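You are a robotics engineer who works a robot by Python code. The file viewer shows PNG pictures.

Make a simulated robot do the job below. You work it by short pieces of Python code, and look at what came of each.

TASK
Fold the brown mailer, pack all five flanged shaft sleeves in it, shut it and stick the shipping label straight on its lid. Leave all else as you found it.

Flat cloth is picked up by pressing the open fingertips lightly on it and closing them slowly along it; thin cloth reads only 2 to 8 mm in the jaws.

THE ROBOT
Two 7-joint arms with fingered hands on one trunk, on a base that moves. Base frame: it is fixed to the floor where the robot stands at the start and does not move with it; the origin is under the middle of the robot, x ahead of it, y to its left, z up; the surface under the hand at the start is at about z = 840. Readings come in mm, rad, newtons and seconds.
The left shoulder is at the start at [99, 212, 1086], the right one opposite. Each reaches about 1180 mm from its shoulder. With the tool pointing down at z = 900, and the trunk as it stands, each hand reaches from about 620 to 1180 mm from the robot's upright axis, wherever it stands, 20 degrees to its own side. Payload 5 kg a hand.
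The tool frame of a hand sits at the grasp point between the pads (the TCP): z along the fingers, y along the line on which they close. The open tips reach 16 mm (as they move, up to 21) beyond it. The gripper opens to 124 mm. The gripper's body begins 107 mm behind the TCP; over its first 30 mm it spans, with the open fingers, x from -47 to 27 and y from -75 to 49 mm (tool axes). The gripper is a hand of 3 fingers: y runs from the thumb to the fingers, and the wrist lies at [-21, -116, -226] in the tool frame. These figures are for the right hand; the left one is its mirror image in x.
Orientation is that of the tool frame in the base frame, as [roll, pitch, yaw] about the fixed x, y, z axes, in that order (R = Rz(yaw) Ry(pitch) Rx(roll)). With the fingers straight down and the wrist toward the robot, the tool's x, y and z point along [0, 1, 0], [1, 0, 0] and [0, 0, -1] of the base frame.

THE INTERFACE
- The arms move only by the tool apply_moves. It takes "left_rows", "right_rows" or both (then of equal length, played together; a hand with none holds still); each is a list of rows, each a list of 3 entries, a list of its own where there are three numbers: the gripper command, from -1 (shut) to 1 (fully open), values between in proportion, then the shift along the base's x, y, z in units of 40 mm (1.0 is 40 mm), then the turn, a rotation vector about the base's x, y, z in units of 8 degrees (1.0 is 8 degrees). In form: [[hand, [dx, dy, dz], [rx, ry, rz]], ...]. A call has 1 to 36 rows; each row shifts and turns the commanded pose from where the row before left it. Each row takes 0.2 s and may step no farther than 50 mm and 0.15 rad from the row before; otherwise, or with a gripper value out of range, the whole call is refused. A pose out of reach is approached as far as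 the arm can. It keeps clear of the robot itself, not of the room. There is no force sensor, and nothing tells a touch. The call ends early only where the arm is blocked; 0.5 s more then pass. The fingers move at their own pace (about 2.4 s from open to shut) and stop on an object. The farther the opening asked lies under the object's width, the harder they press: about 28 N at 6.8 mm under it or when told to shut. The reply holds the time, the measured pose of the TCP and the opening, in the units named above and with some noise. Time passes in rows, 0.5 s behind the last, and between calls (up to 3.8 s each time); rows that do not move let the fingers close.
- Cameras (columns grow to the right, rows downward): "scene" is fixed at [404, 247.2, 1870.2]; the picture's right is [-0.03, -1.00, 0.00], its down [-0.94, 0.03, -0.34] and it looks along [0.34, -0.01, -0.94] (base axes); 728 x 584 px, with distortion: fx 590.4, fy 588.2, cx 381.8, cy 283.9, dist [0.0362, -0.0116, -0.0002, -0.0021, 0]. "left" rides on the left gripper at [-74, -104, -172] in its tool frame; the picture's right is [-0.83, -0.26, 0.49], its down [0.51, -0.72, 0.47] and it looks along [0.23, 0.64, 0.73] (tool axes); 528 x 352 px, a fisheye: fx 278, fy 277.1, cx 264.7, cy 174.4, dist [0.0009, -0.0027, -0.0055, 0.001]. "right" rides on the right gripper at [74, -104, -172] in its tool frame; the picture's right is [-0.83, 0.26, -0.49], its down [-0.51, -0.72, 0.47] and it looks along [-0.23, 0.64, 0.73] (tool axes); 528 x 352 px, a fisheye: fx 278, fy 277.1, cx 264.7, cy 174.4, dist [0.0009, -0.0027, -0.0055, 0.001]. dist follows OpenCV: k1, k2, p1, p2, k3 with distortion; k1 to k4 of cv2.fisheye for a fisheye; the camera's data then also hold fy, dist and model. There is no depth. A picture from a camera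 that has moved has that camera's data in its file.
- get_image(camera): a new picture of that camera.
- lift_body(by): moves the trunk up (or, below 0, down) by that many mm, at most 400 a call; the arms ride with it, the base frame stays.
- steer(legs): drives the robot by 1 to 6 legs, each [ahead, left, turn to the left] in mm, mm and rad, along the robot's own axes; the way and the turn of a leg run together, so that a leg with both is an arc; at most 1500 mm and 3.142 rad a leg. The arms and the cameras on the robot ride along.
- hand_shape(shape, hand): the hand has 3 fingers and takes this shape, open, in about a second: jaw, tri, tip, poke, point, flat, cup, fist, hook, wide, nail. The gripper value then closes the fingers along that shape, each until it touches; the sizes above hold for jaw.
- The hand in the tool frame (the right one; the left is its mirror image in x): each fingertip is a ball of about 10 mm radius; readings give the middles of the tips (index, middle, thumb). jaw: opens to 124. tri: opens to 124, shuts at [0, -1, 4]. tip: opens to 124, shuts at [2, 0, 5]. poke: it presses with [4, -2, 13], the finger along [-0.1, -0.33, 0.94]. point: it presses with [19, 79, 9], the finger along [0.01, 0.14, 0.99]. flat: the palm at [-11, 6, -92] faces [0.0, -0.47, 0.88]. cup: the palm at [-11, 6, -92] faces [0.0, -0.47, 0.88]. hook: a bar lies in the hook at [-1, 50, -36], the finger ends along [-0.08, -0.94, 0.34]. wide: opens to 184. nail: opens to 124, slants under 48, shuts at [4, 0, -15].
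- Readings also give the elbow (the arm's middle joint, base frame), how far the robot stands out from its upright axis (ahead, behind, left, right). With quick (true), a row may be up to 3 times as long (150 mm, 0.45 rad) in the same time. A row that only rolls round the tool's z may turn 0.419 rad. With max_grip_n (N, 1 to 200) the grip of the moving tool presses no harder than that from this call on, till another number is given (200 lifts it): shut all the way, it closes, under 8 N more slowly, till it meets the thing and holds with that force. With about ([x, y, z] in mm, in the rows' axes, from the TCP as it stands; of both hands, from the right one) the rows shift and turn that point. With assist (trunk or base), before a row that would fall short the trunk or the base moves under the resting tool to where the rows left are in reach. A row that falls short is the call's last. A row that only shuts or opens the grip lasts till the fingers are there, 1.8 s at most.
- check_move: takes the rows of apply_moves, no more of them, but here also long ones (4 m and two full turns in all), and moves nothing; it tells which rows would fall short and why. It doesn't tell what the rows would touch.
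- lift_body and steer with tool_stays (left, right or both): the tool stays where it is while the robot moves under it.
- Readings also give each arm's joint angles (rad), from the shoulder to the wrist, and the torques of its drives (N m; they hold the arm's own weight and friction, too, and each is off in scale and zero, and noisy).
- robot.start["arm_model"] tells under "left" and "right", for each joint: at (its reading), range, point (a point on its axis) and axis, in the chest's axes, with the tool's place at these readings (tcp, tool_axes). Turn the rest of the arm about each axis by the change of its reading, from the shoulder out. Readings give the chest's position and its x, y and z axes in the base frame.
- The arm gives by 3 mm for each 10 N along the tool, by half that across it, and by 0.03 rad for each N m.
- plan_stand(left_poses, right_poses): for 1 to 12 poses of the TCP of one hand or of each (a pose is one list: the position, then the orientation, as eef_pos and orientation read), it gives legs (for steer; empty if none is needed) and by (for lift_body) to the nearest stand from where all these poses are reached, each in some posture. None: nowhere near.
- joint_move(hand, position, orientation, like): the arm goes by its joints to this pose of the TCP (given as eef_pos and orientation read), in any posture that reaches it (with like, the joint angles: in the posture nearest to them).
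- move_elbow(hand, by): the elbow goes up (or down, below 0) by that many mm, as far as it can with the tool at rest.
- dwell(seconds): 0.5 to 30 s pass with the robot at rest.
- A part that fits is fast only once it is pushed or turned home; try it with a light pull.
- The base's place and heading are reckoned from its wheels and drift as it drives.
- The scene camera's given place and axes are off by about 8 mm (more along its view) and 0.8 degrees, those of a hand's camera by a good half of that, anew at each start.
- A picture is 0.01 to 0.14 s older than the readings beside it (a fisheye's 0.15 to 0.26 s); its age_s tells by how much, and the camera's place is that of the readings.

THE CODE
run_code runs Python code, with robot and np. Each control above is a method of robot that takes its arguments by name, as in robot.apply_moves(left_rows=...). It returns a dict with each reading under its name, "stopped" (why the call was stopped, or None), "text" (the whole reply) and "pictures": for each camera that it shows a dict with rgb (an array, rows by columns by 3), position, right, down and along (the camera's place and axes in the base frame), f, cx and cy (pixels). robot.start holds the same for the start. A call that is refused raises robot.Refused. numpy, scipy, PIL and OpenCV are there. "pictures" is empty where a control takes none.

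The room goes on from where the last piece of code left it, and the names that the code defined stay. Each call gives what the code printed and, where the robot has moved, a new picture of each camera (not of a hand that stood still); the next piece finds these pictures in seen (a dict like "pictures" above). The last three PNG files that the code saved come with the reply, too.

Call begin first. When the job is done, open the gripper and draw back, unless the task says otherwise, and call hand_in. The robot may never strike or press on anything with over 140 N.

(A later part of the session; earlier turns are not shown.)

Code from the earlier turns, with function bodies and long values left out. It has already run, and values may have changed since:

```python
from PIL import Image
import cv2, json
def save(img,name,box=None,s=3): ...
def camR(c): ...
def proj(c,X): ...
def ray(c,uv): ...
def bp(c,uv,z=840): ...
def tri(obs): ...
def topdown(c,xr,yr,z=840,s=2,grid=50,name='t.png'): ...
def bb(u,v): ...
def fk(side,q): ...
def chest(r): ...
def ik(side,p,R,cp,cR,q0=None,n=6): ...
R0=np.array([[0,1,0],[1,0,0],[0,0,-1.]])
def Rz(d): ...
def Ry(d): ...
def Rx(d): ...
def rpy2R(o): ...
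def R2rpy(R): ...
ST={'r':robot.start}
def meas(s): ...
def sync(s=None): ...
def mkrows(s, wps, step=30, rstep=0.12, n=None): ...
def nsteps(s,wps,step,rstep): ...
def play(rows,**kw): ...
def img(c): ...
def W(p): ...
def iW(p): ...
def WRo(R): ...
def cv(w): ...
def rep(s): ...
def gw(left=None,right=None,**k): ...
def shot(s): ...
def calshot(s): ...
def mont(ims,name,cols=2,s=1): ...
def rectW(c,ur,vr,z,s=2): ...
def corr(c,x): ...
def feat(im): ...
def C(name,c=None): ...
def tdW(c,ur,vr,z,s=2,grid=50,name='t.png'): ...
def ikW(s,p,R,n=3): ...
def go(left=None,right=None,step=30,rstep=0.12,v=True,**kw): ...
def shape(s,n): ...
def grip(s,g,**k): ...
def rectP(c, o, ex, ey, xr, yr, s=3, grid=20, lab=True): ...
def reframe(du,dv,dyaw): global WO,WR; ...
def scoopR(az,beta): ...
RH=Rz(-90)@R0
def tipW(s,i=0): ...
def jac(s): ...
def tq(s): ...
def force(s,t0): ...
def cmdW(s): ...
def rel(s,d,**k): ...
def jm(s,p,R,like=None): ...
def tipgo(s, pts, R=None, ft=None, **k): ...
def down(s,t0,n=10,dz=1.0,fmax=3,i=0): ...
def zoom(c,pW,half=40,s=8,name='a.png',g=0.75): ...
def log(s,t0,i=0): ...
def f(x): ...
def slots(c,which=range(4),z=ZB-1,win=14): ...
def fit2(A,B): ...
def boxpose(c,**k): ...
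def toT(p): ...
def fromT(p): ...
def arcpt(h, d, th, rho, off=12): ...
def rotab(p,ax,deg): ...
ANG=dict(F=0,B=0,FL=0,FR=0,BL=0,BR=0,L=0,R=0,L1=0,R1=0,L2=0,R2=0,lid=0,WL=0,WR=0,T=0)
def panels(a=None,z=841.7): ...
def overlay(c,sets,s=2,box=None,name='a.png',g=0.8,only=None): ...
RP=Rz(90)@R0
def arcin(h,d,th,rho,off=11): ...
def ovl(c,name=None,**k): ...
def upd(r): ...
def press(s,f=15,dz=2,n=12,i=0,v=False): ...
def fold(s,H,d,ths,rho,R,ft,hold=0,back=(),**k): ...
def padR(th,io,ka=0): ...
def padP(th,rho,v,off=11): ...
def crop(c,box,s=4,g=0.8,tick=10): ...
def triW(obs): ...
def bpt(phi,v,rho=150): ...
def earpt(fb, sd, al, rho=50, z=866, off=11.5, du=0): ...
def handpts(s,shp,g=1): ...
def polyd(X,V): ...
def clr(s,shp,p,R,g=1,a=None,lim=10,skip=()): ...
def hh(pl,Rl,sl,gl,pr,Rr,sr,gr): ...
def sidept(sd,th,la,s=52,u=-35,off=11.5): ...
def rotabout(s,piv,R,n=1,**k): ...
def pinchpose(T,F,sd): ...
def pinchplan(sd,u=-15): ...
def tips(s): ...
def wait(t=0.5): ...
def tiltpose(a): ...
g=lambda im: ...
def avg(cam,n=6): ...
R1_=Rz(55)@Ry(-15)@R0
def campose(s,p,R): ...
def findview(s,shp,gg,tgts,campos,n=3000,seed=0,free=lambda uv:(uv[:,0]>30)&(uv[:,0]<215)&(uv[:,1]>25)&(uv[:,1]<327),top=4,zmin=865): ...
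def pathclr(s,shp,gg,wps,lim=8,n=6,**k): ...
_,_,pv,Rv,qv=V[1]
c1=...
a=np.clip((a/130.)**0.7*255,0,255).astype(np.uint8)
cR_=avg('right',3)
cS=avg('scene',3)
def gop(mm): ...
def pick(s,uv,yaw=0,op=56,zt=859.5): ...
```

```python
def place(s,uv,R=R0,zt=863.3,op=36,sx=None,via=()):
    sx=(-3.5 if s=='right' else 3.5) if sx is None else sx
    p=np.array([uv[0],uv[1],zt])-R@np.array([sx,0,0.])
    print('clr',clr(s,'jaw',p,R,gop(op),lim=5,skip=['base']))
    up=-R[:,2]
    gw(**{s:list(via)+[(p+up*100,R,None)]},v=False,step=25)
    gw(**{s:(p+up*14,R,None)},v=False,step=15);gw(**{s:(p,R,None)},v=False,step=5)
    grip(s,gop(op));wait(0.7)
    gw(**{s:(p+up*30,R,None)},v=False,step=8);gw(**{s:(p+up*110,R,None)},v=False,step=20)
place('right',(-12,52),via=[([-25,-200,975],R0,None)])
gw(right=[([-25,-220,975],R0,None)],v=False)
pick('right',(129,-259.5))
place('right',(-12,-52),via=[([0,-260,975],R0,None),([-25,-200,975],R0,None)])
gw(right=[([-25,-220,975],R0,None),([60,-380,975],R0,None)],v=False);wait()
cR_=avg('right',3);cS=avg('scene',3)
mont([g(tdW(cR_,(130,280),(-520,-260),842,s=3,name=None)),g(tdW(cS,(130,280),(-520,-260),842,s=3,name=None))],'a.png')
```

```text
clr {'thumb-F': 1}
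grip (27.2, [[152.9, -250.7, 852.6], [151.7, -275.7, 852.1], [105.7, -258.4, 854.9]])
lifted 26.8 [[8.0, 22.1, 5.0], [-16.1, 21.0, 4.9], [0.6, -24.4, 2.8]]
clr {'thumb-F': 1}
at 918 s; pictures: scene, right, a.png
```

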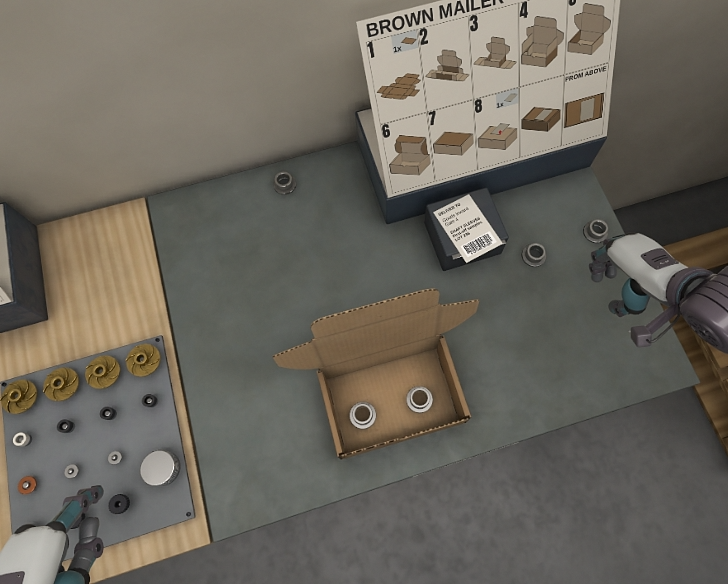

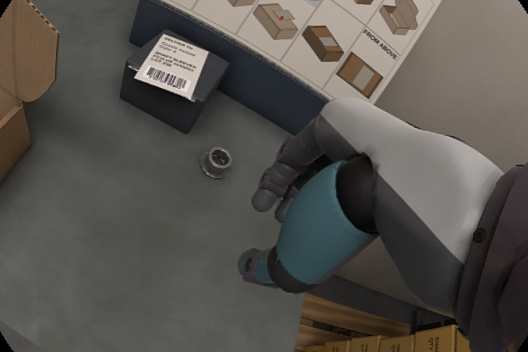

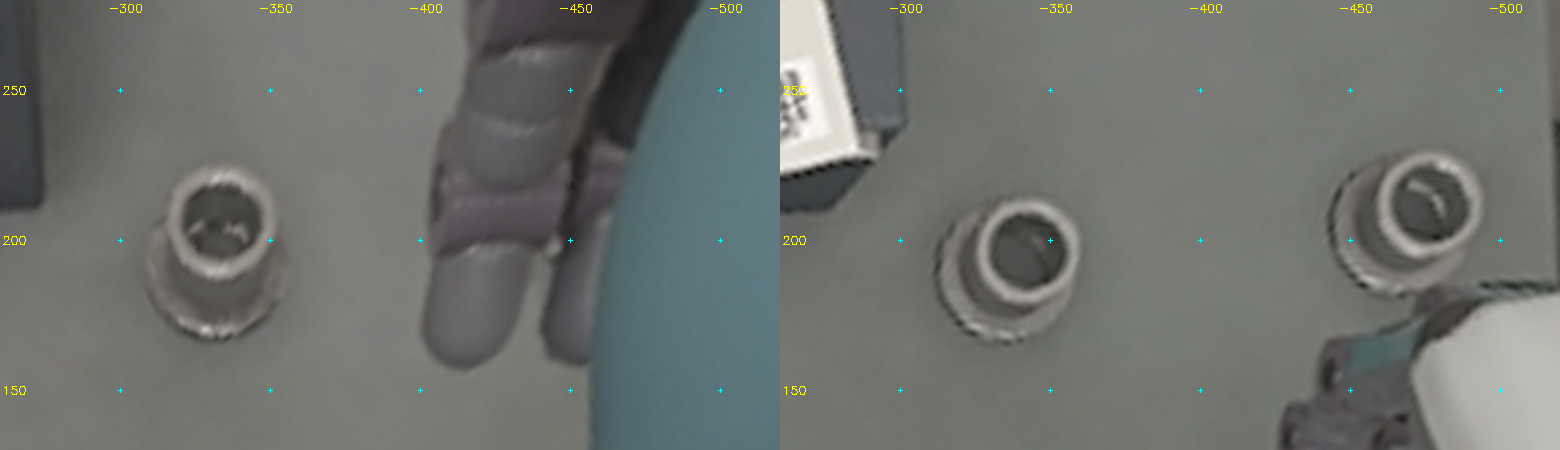

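```python
def rim(c,name=None,s=4):return g(tdW(c,(-90,90),(-130,130),917.5,s=s,name=None,grid=20))
Image.fromarray(rim(cS)).save('a.png')
mont([crop(cR_,(110,20,240,140),s=5),crop(cS,(410,170,540,290),s=5)],'b.png')
```

```text
at 918 s; pictures: a.png, b.png
```

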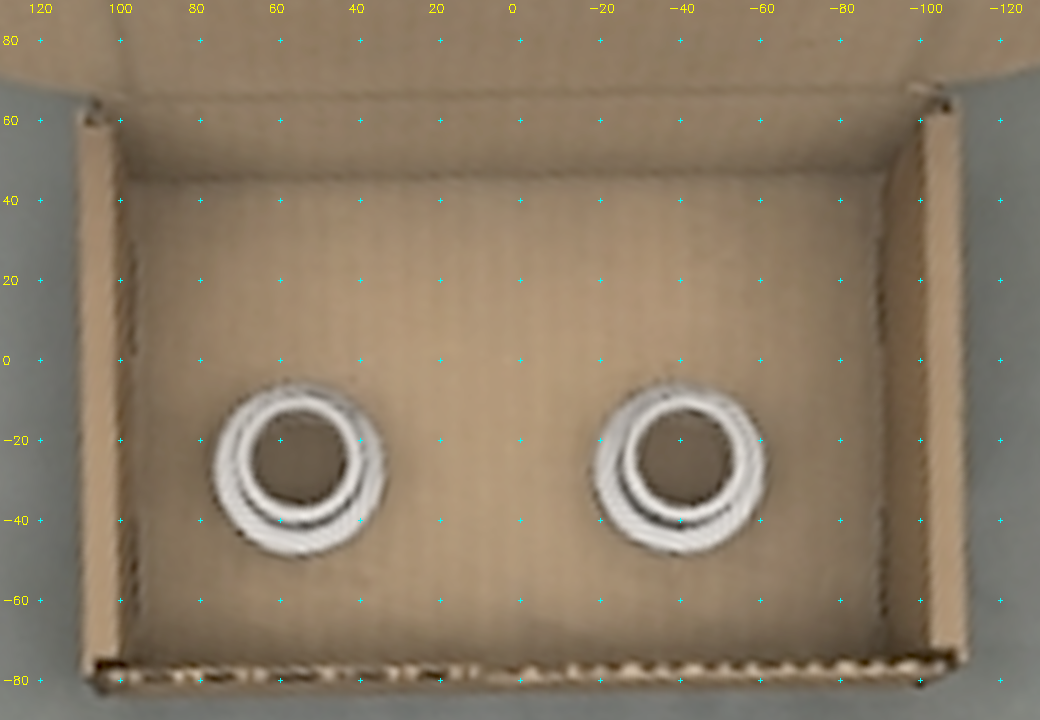

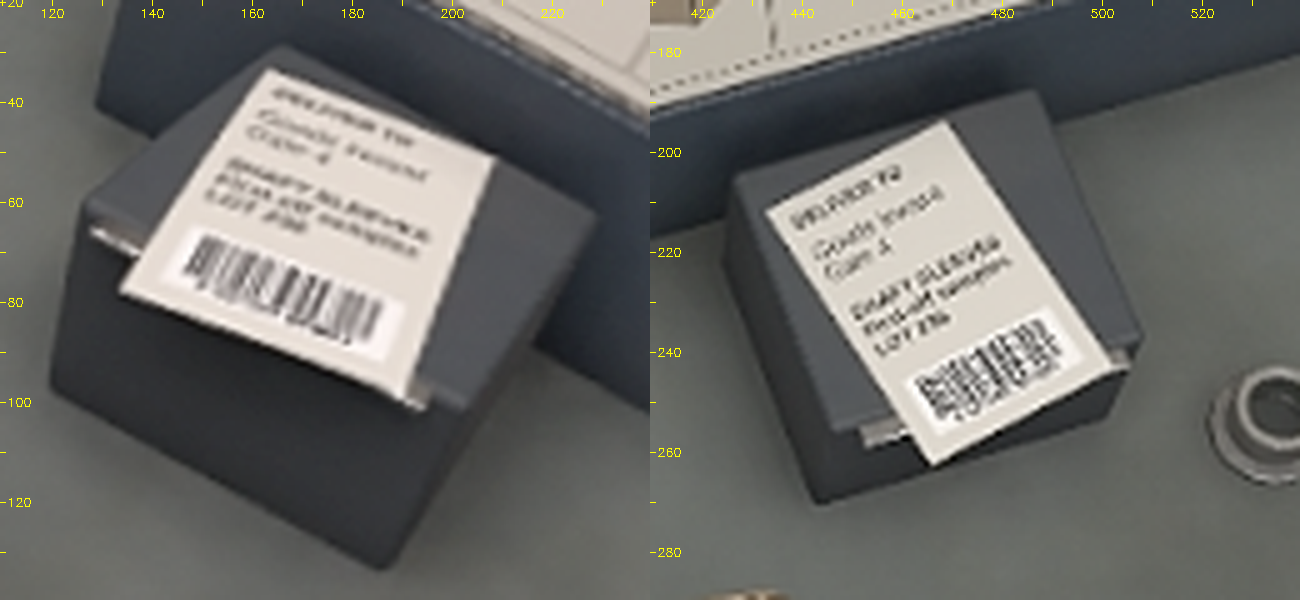

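```python
SC=W([189,-333.5,0]);SD=W([203.5,-464,0])
reframe(-6.5,-0.5,0.9);ANG.update(lid=-7,B=89)
RB=Ry(-11)@RP;RBp=Rz(-90)@RB
def pick2(s,uv,R,op=54,zt=859.8):
    sx=-3.5 if s=='right' else 3.5
    p=np.array([uv[0],uv[1],zt-4.5])-R@np.array([sx,0,4.5])
    gw(**{s:[(p+[0,0,100],R,gop(op)),(p+[0,0,30],R,None)]},v=False);wait(0.6)
    gw(**{s:(p,R,None)},v=False,step=10)
    grip(s,-1,max_grip_n=14);wait(0.8);print('grip',tips(s))
    gw(**{s:(p+[0,0,24],R,None)},v=False,step=8);gw(**{s:(p+[0,0,115],R,None)},v=False);print('lifted',ST['r'][s+'_opening'],ST['r'][s+'_fingertips'])
for c_ in [28,-28]:
    p=np.array([38,c_,859])-RB@np.array([-3.5,0,4.5]);print(clr('right','jaw',p,RB,gop(36),lim=8,skip=['base']),clr('right','jaw',p-RB[:,2]*100,RB,gop(36),lim=8))
print(ikW('right',iW(SD)+[0,0,860],RBp))
pick2('right',iW(SC)[:2],RBp)
```

```text
{} {}
{} {}
(np.float64(0.0), array([ 2.16,  0.82, -1.51,  0.96,  1.25, -0.97,  0.15]), array([[-356., -465., 1080.],
       [  87., -445., 1085.]]))
grip (26.5, [[213.1, -323.0, 851.9], [210.4, -348.1, 857.7], [166.4, -331.3, 855.7]])
lifted 25.5 [[8.1, 22.6, 5.2], [-14.9, 21.5, 5.4], [0.0, -23.3, 2.5]]
at 929 s; pictures: scene, right
```

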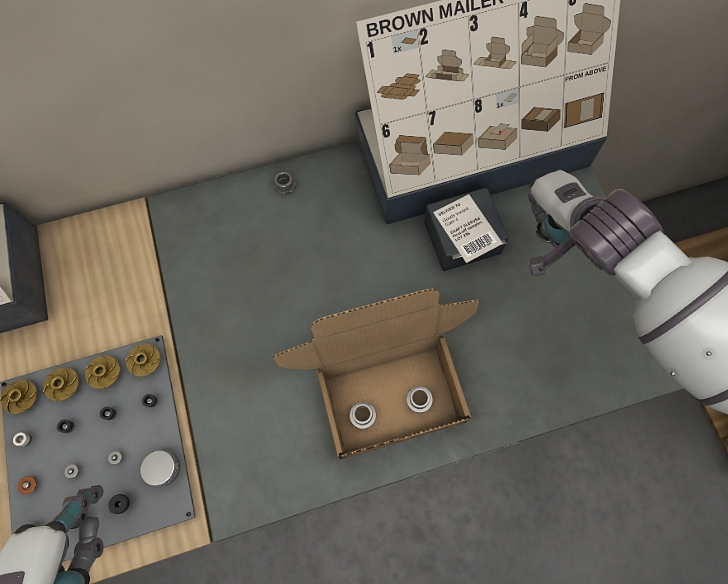

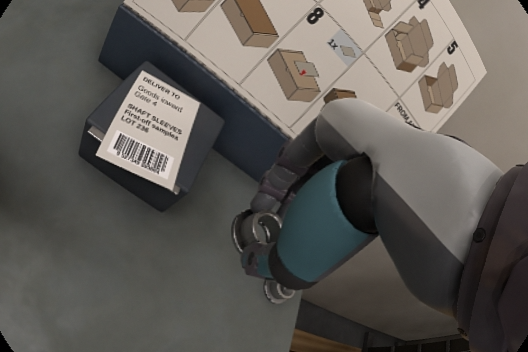

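```python
def place2(s,uv,R,zt=863.3,op=36,via=()):
    sx=-3.5 if s=='right' else 3.5
    p=np.array([uv[0],uv[1],zt-4.5])-R@np.array([sx,0,4.5]);up=-R[:,2]
    wp=[(w[0],w[1]) for w in via]+[(p+up*100,R),(p,R)];bad=pathclr(s,'jaw',gop(op),wp,lim=3,skip=['base'])
    if bad:print('NOT PLACED',bad);return
    gw(**{s:list(via)+[(p+up*100,R,None)]},v=False,step=25)
    gw(**{s:(p+up*14,R,None)},v=False,step=15);gw(**{s:(p,R,None)},v=False,step=5)
    grip(s,gop(op));wait(0.7)
    gw(**{s:(p+up*30,R,None)},v=False,step=8);gw(**{s:(p+up*110,R,None)},v=False,step=20)
place2('right',(39,29),RB,via=[([20,-320,980],RBp,None),([-15,-230,980],RB,None),([-5,-60,975],RB,None)])
gw(right=[([-5,-60,975],RB,None),([-15,-230,980],RB,None),([40,-400,980],RBp,None)],v=False)
pick2('right',iW(SD)[:2],RBp)
```

```text
grip (25.3, [[226.7, -453.2, 853.3], [223.0, -476.5, 858.1], [179.9, -461.6, 856.7]])
lifted 26.0 [[9.2, 25.4, 5.5], [-15.5, 19.5, 3.7], [-0.1, -22.2, 3.3]]
at 959 s; pictures: scene, right
```

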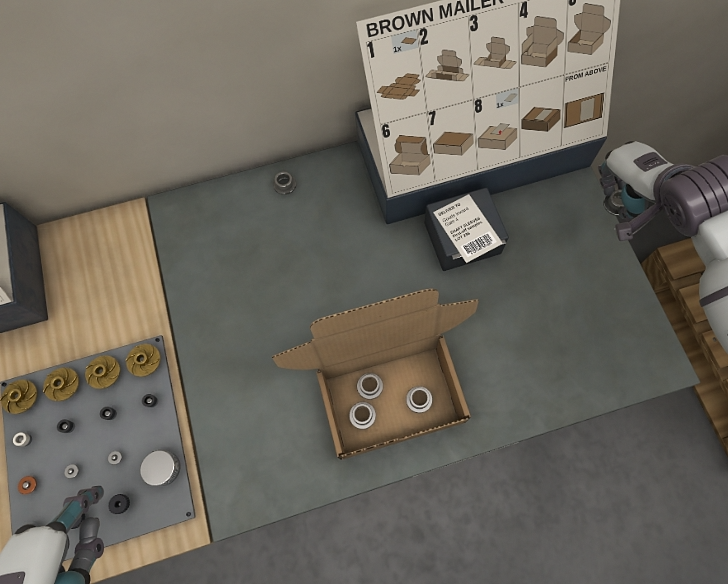

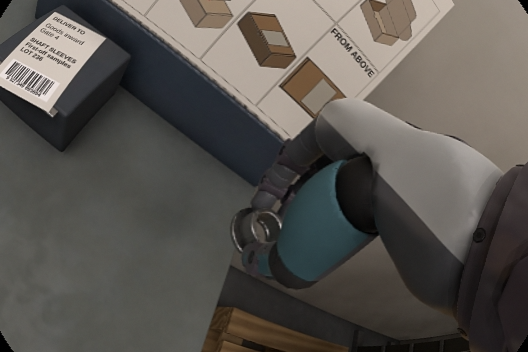

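```python
place2('right',(39,-29),RB,via=[([20,-360,980],RBp,None),([-15,-230,980],RB,None),([-5,-70,975],RB,None)])
gw(right=[([-5,-70,975],RB,None),([-15,-230,980],RB,None),([60,-400,1000],R0,None),([170,-500,1030],Rz(-10)@Ry(-25)@R0,None)],v=False);wait()
c=avg('right',3);Image.fromarray(crop(c,(0,0,300,260),s=4,g=1)).save('a.png')
```

```text
at 981 s; pictures: scene, right, a.png
```

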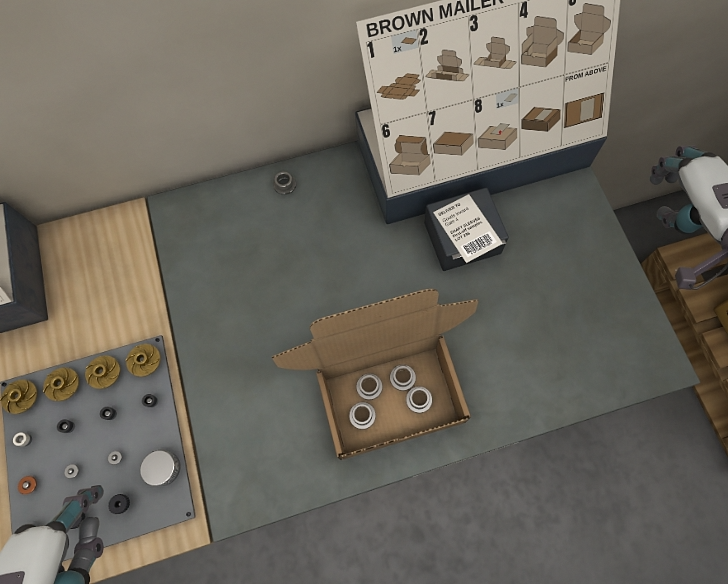

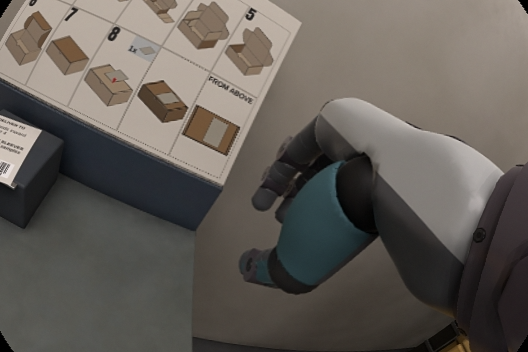

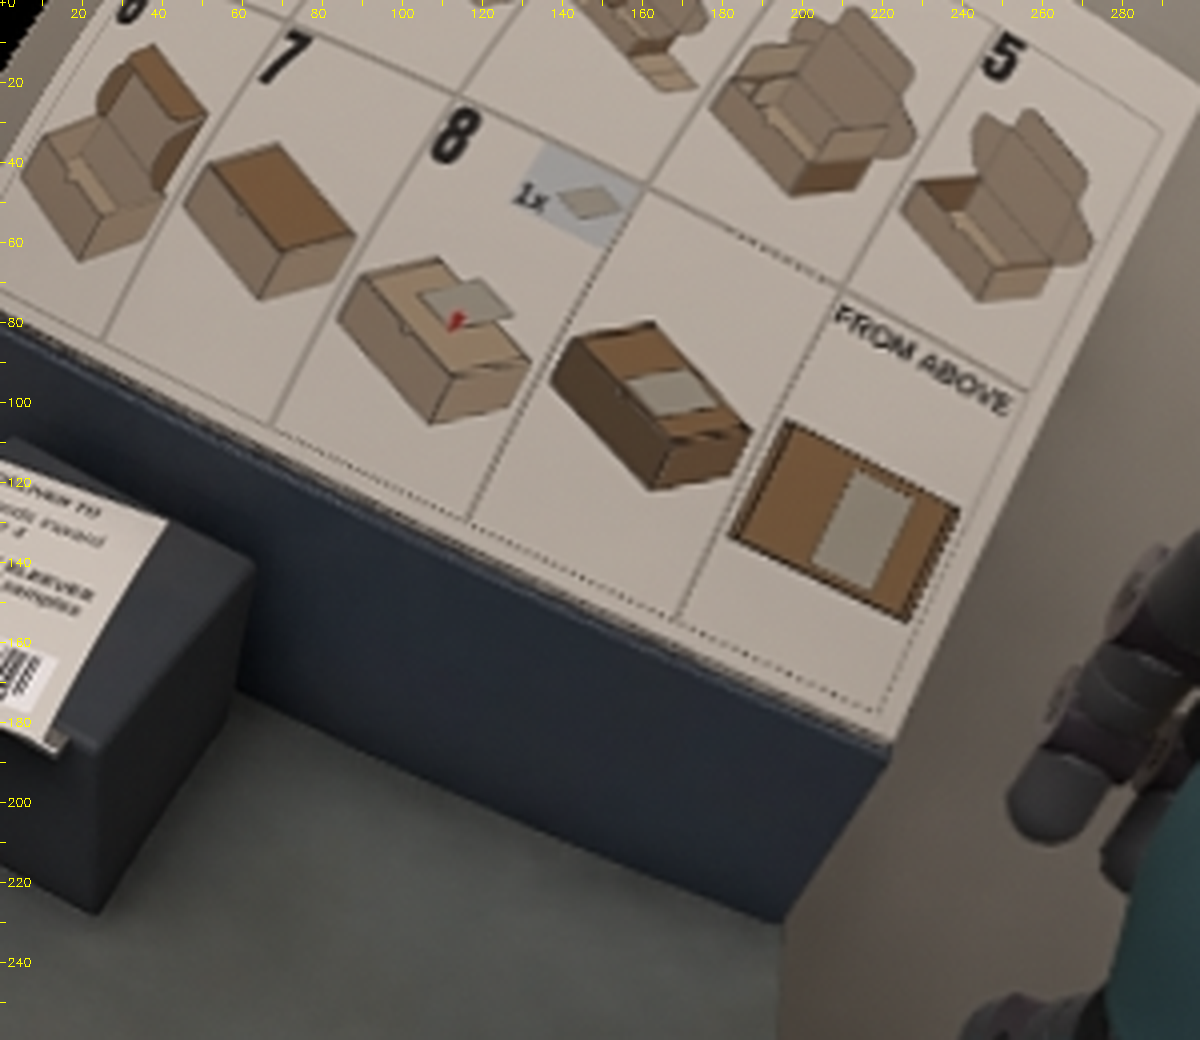

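```python
def quadrect(c,uv,Wd=218,Hd=143,s=3,m=15):
    # uv: TL,TR,BR,BL ; uses undistorted rays
    r=ray(c,uv);ax=r.mean(0);ax/=np.linalg.norm(ax);e1=np.cross(ax,[0,0,1.]);e1/=np.linalg.norm(e1);e2=np.cross(ax,e1)
    pp=np.c_[r@e1,r@e2]/(r@ax)[:,None]
    Hm=cv2.getPerspectiveTransform(np.float32([[0,0],[Wd,0],[Wd,Hd],[0,Hd]]),np.float32(pp*1000))
    X,Y=np.meshgrid(np.arange(-m,Wd+m,1/s),np.arange(-m,Hd+m,1/s));q=np.c_[X.ravel(),Y.ravel(),np.ones(X.size)]@Hm.T;q=q[:,:2]/q[:,2:]/1000
    u=proj(c,np.array(c['position'])+500*(ax+q[:,:1]*e1+q[:,1:]*e2)).reshape(*X.shape,2).astype(np.float32)
    im=np.ascontiguousarray(cv2.remap(c['rgb'],u[...,0],u[...,1],cv2.INTER_CUBIC))
    for x in range(-100,101,20):
        px=int((x+Wd/2+m)*s);cv2.line(im,(px,0),(px,8),(255,255,0),1);cv2.putText(im,str(-x),(px-10,20),0,0.4,(0,0,255),1)
        for y in range(-60,61,20):cv2.drawMarker(im,(px,int((y+Hd/2+m)*s)),(0,255,255),cv2.MARKER_CROSS,4,1)
    return im
a=quadrect(c,[(195.8,104.2),(239.3,126.8),(226.2,155),(181.3,133.2)])
cS=avg('scene',4)
def bb2(x,y):return (345+x/5-0.4,y/5-0.4)
b=quadrect(cS,[bb2(1102,514),bb2(1296,464),bb2(1284,587),bb2(1095,638)])
mont([g(a),g(b)],'a.png')
print('E',iW(bp(cS,[284.3,184.5],843)[0]))
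```

```text
E [473.73322256  84.47636487 843.        ]
at 981 s; pictures: a.png
```

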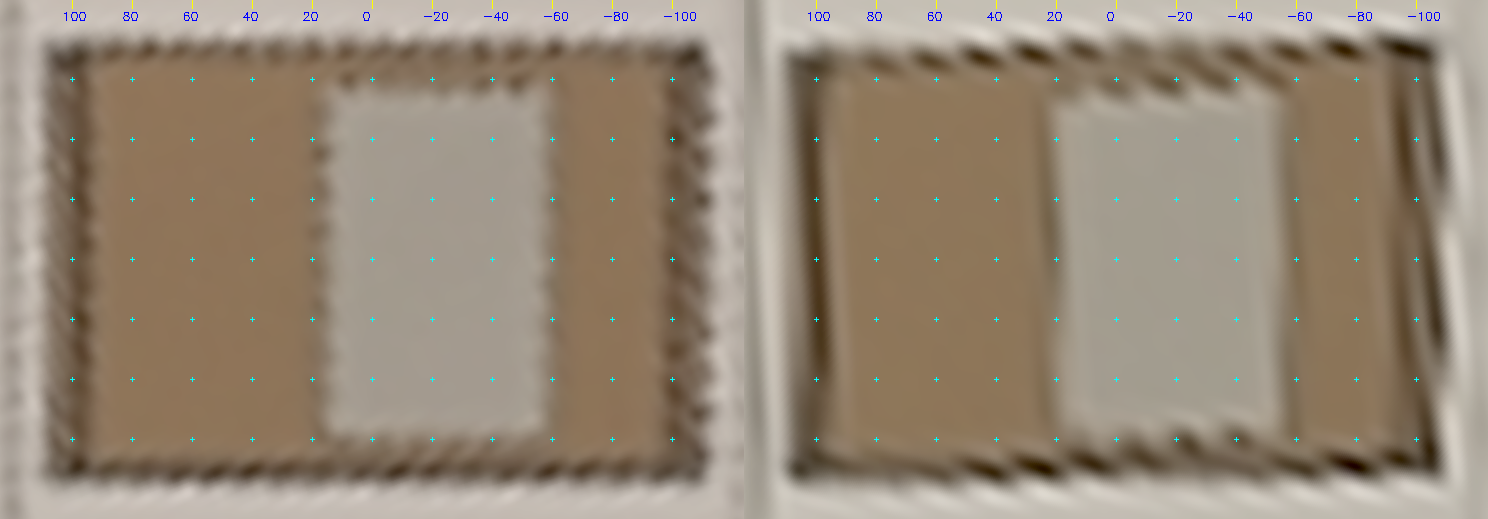

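```python
SE=W([473.7,84.5,0]);print('back edge',iW(bp(cS,[[147,198],[250,170],[356,142]],840)))
gw(right=([-150,-400,1030],R0,None),left=([-130,290,1020],Rz(-40)@R0,None),v=False)
shape('left','jaw')
r=upd(robot.steer(legs=[[320,0,0]]));print(r['stopped'],r['robot x, y, heading']);sync();rep('left');rep('right')
RE=Rz(-70)@R0
print(ikW('left',[474,84,860],RE))
```

```text
back edge [[520.52309406 351.4987318  840.        ]
 [527.43094697 143.52202955 840.        ]
 [532.13564034 -79.81049944 840.        ]]
None [84.4, 186.4, 0.251]
left pW [ 184.9  285.9 1021.3] err [0. 0. 0.] rot [0. 0. 0.] open 121.2 q [ 2.45  1.17 -1.48  2.09  1.65 -1.18  0.28] elb [-162.  709. 1140.]
right pW [ 167.6 -402.7 1029.1] err [0. 0. 0.] rot [0. 0. 0.] open 36.5 q [ 2.63  1.49 -1.63  2.03  1.43 -1.33  0.55] elb [-320. -613. 1112.]
(np.float64(0.0), array([ 2.06,  0.38, -1.24,  1.01,  1.69, -1.2 , -0.66]), array([[  75.,  421., 1026.],
       [ 454.,  200., 1086.]]))
at 988 s; pictures: scene, right, left
```

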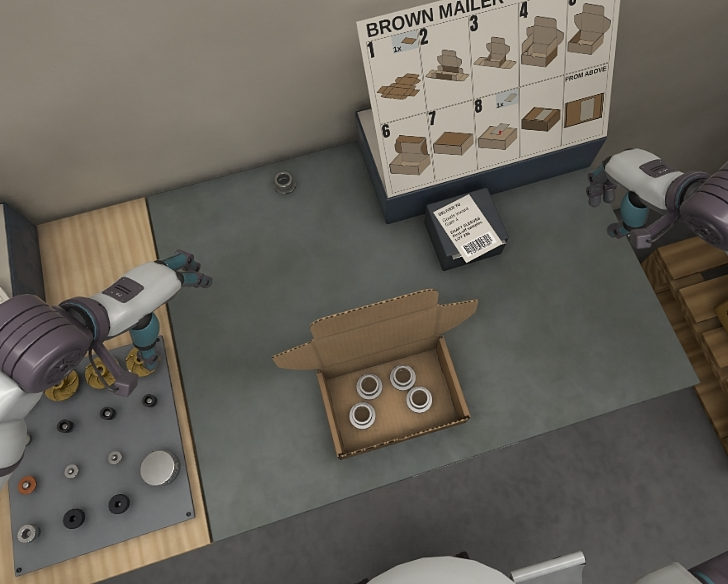

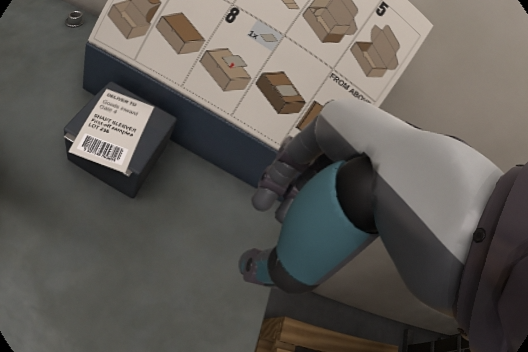

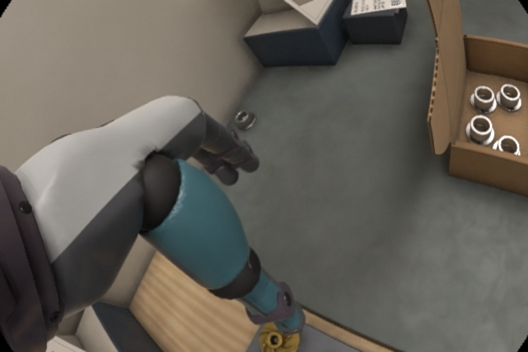

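```python
RE=Rz(15)@Ry(-12)@RH
Pm,_=handpts('left','jaw',gop(54));X=Pm[:,:3]@RE.T;print('max u beyond TCP',(X[:,0]+Pm[:,3]).max())
gw(left=[([330,230,990],RE,gop(54)),([430,200,930],RE,None)]);wait()
cL=avg('left',3);cS=avg('scene',3)
mont([g(tdW(cL,(400,560),(0,160),842,s=4,name=None,grid=20)),g(tdW(cS,(400,560),(0,160),842,s=4,name=None,grid=20))],'a.png')
```

```text
max u beyond TCP 35.697529499078314
left pW [431.4 200.2 930.8] err [1.4 0.2 0.8] rot [-0.3  0.1 -0.2] open 53.9 q [ 2.24  0.69 -1.46  1.36  1.83 -1.08 -0.75] elb [  16.  555. 1095.]
at 991 s; pictures: scene, left, a.png
```

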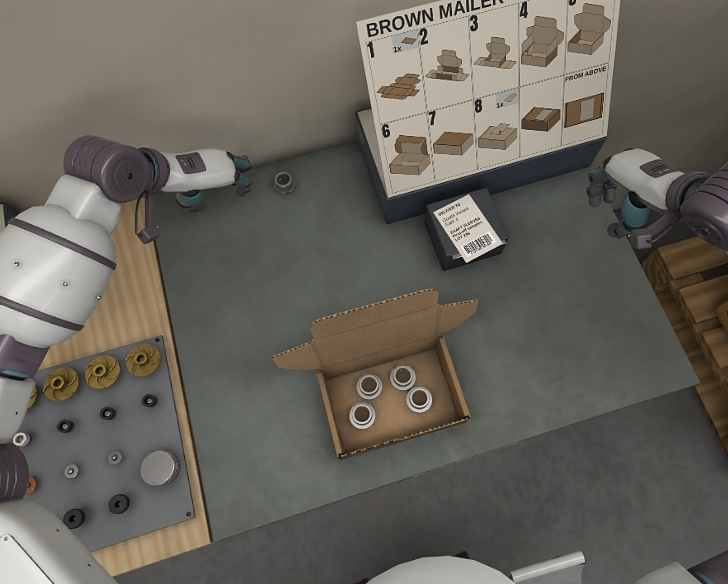

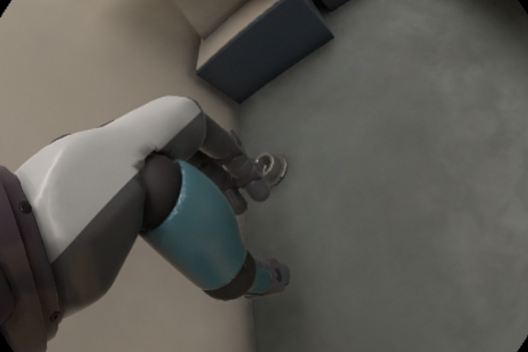

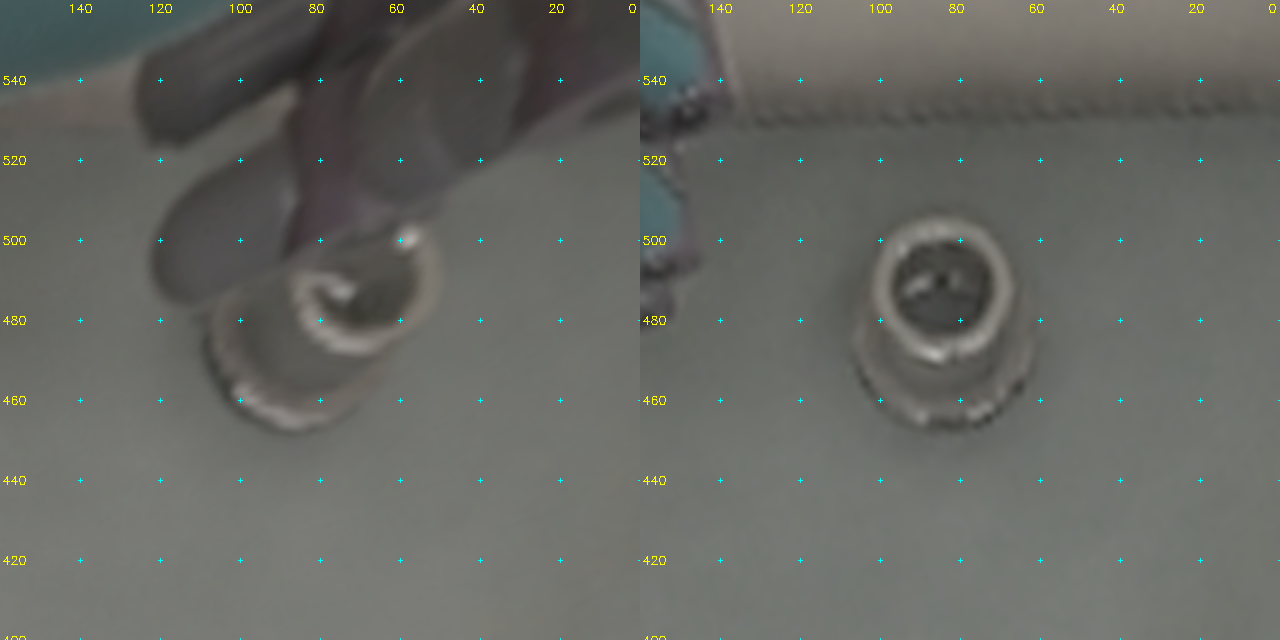

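```python
pick2('left',(475.5,85.5),RE)
gw(left=[([380,200,980],RE,None),([280,280,990],RE,None)],v=False)
r=upd(robot.steer(legs=[[-320,0,0]]));print(r['stopped'],r['robot x, y, heading']);sync();rep('left');rep('right')
RE2=Rz(75)@RE
gw(left=[([-40,200,985],RE2,None)],v=False);wait()
cL=avg('left',3);cS=avg('scene',3)
mont([rim(cL,s=3),rim(cS,s=3)],'a.png')
```

```text
grip (24.5, [[470.2, 65.5, 854.2], [492.5, 68.0, 861.2], [466.5, 108.1, 858.0]])
lifted 22.7 [[-9.3, 17.3, 5.1], [15.4, 21.9, 4.8], [-0.7, -22.9, 2.7]]
None [-235.2, 107.9, 0.249]
left pW [-47.9 284.7 993.3] err [0. 0. 0.] rot [0. 0. 0.] open 22.7 q [ 2.31  1.03 -1.44  1.8   1.85 -1.12 -0.61] elb [-427.  677. 1124.]
right pW [-161.4 -399.2 1028.8] err [0. 0. 0.] rot [0. 0. 0.] open 36.5 q [ 2.62  1.49 -1.63  2.03  1.43 -1.32  0.55] elb [-651. -608. 1115.]
at 1009 s; pictures: scene, right, left, a.png
```

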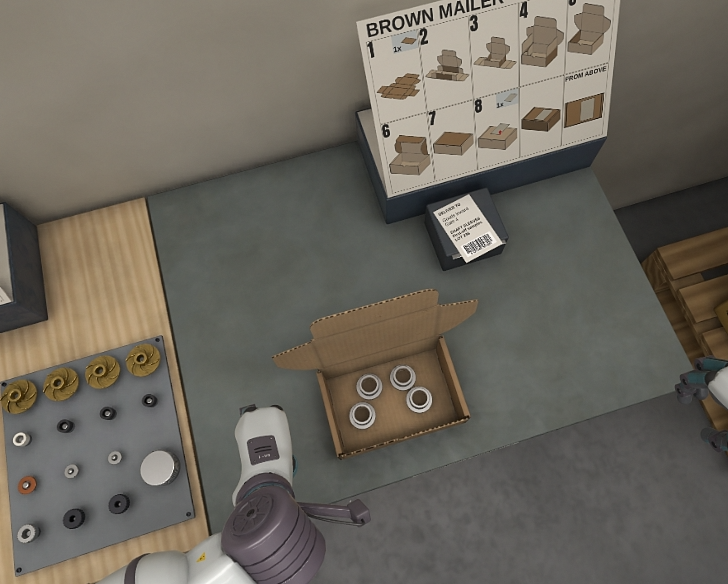

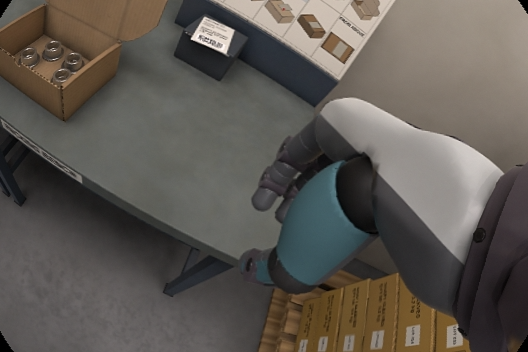

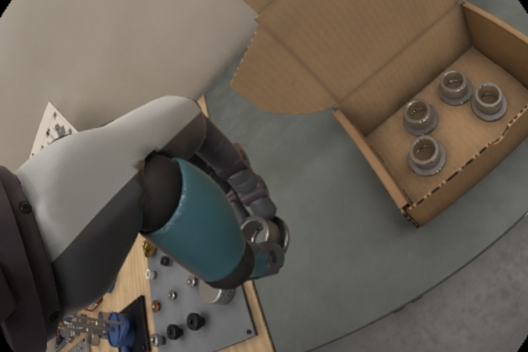

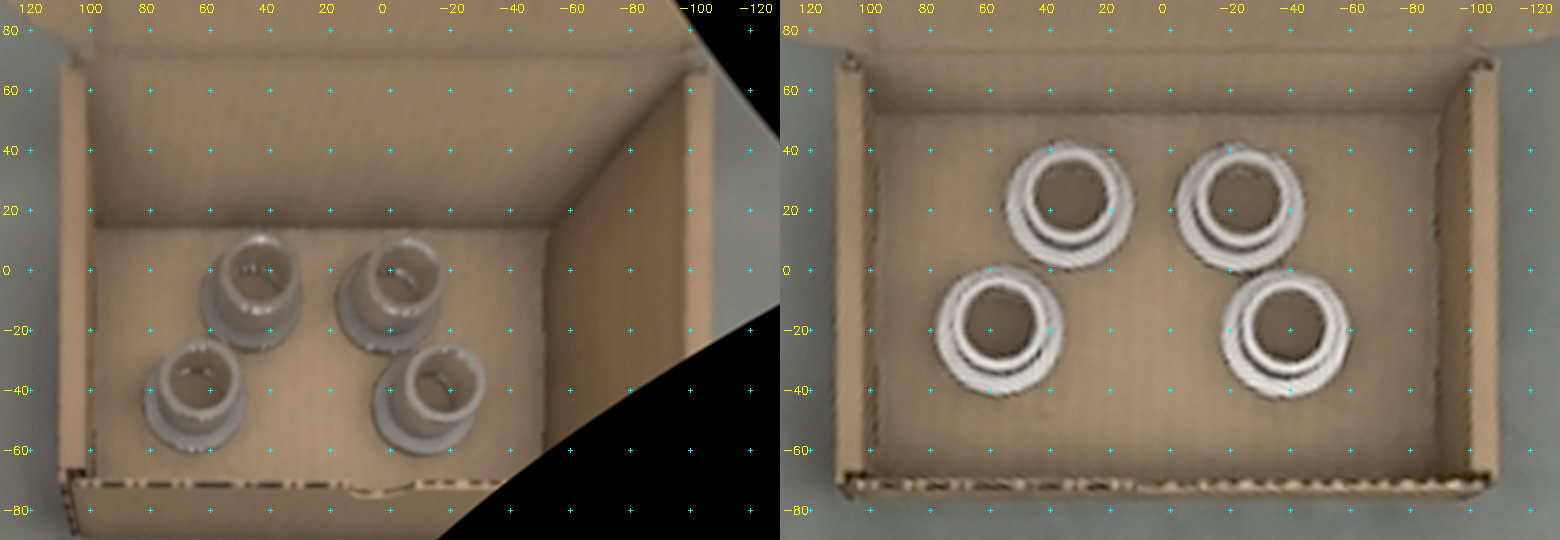

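```python
place2('left',(-7.5,1.5),RE2,op=33,via=[([-25,100,980],RE2,None)])
gw(left=[([-50,220,1000],Rz(-30)@R0,None)],right=([-50,-220,1000],Rz(30)@R0,None),v=False);wait()
cS=avg('scene',3);mont([rim(cS,s=3),g(tdW(cS,(-90,90),(-130,130),850,s=3,name=None,grid=20))],'a.png')
```

```text
at 1023 s; pictures: scene, right, left, a.png
```

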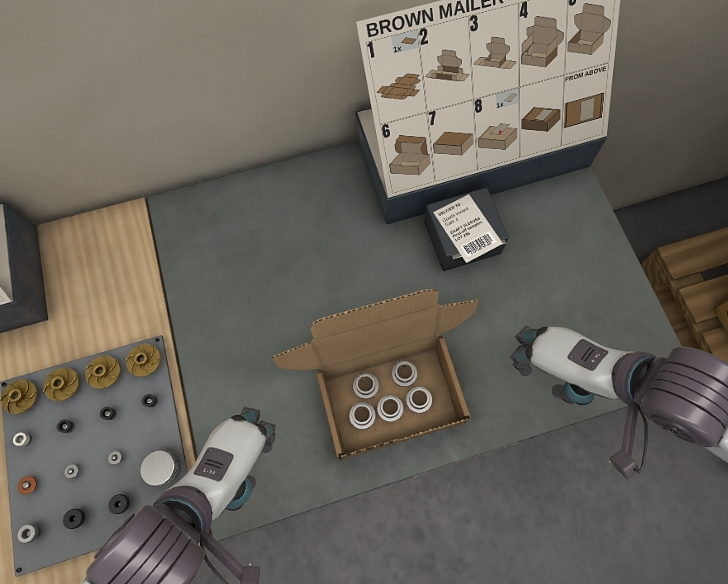

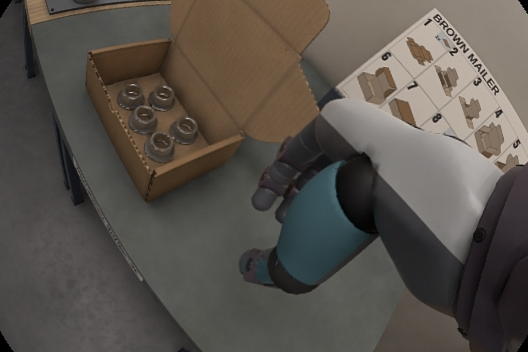

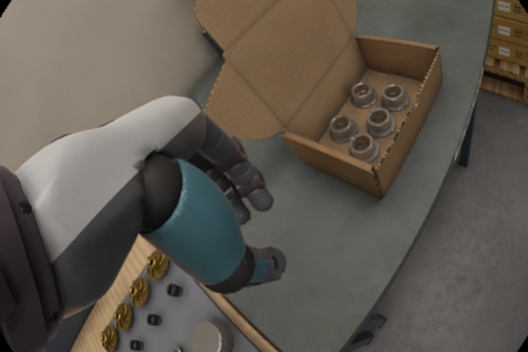

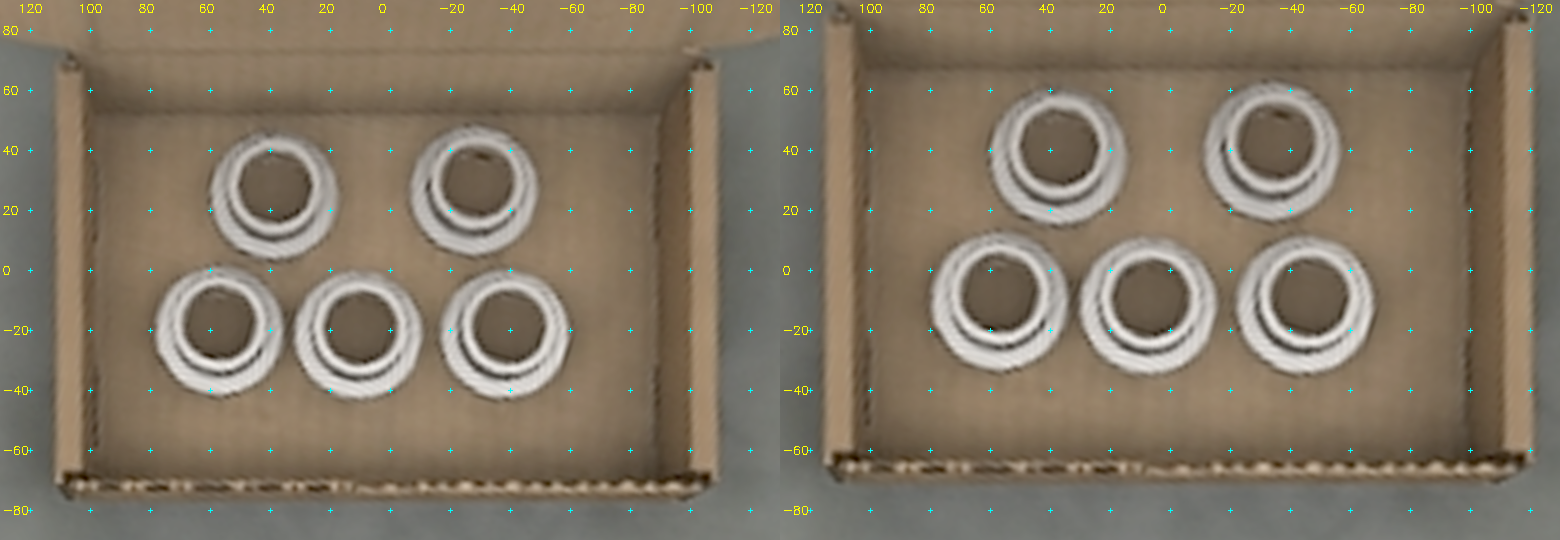

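```python
import inspect
print(ANG)
c=C('scene')
from PIL import Image
Image.fromarray(c['rgb']).resize((1456,1168)).save('s.png')
```

```text
{'F': 90, 'B': 89, 'FL': 90, 'FR': 90, 'BL': 90, 'BR': 90, 'L': 90, 'R': 90, 'L1': 90, 'R1': 90, 'L2': 90, 'R2': 90, 'lid': -7, 'WL': 0, 'WR': 0, 'T': 0}
at 1023 s; pictures: s.png
```

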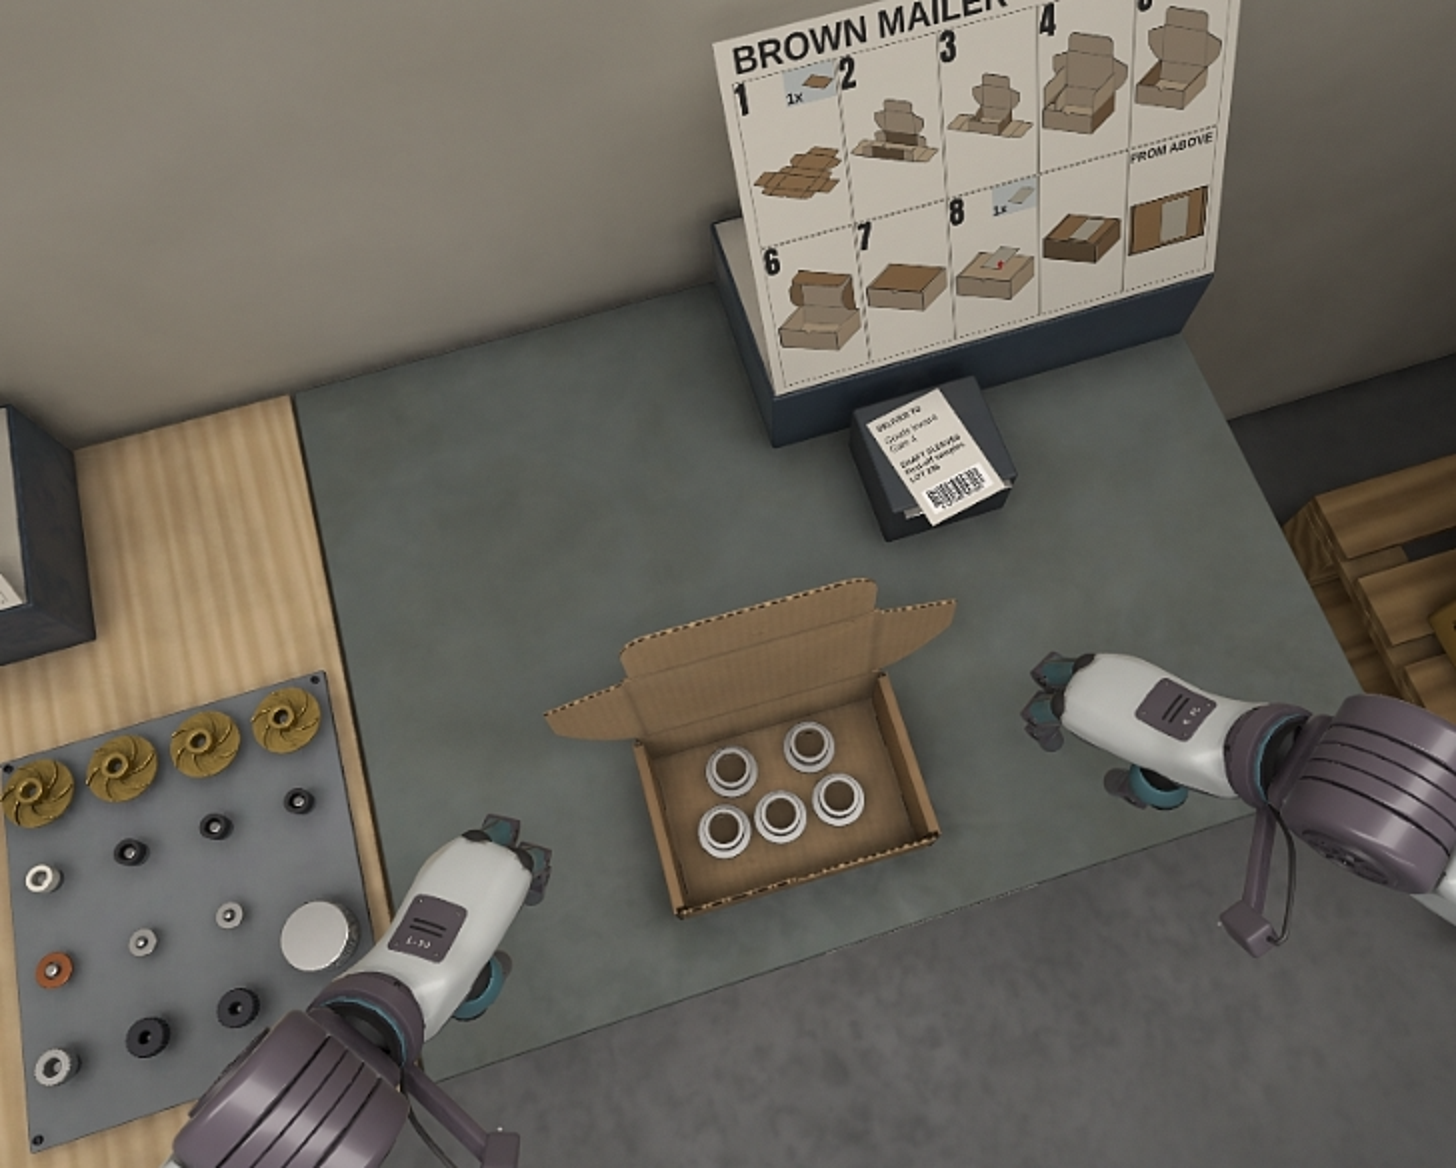

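```python
c=avg('scene',4)
overlay(c,[{}],s=4,box=(250,260,500,480),name='a.png')
cl=C('left');cr=C('right')
mont([overlay(cl,[{}],s=2,name=None),overlay(cr,[{}],s=2,name=None)],'b.png',1)
```

```text
at 1023 s; pictures: a.png, b.png
```

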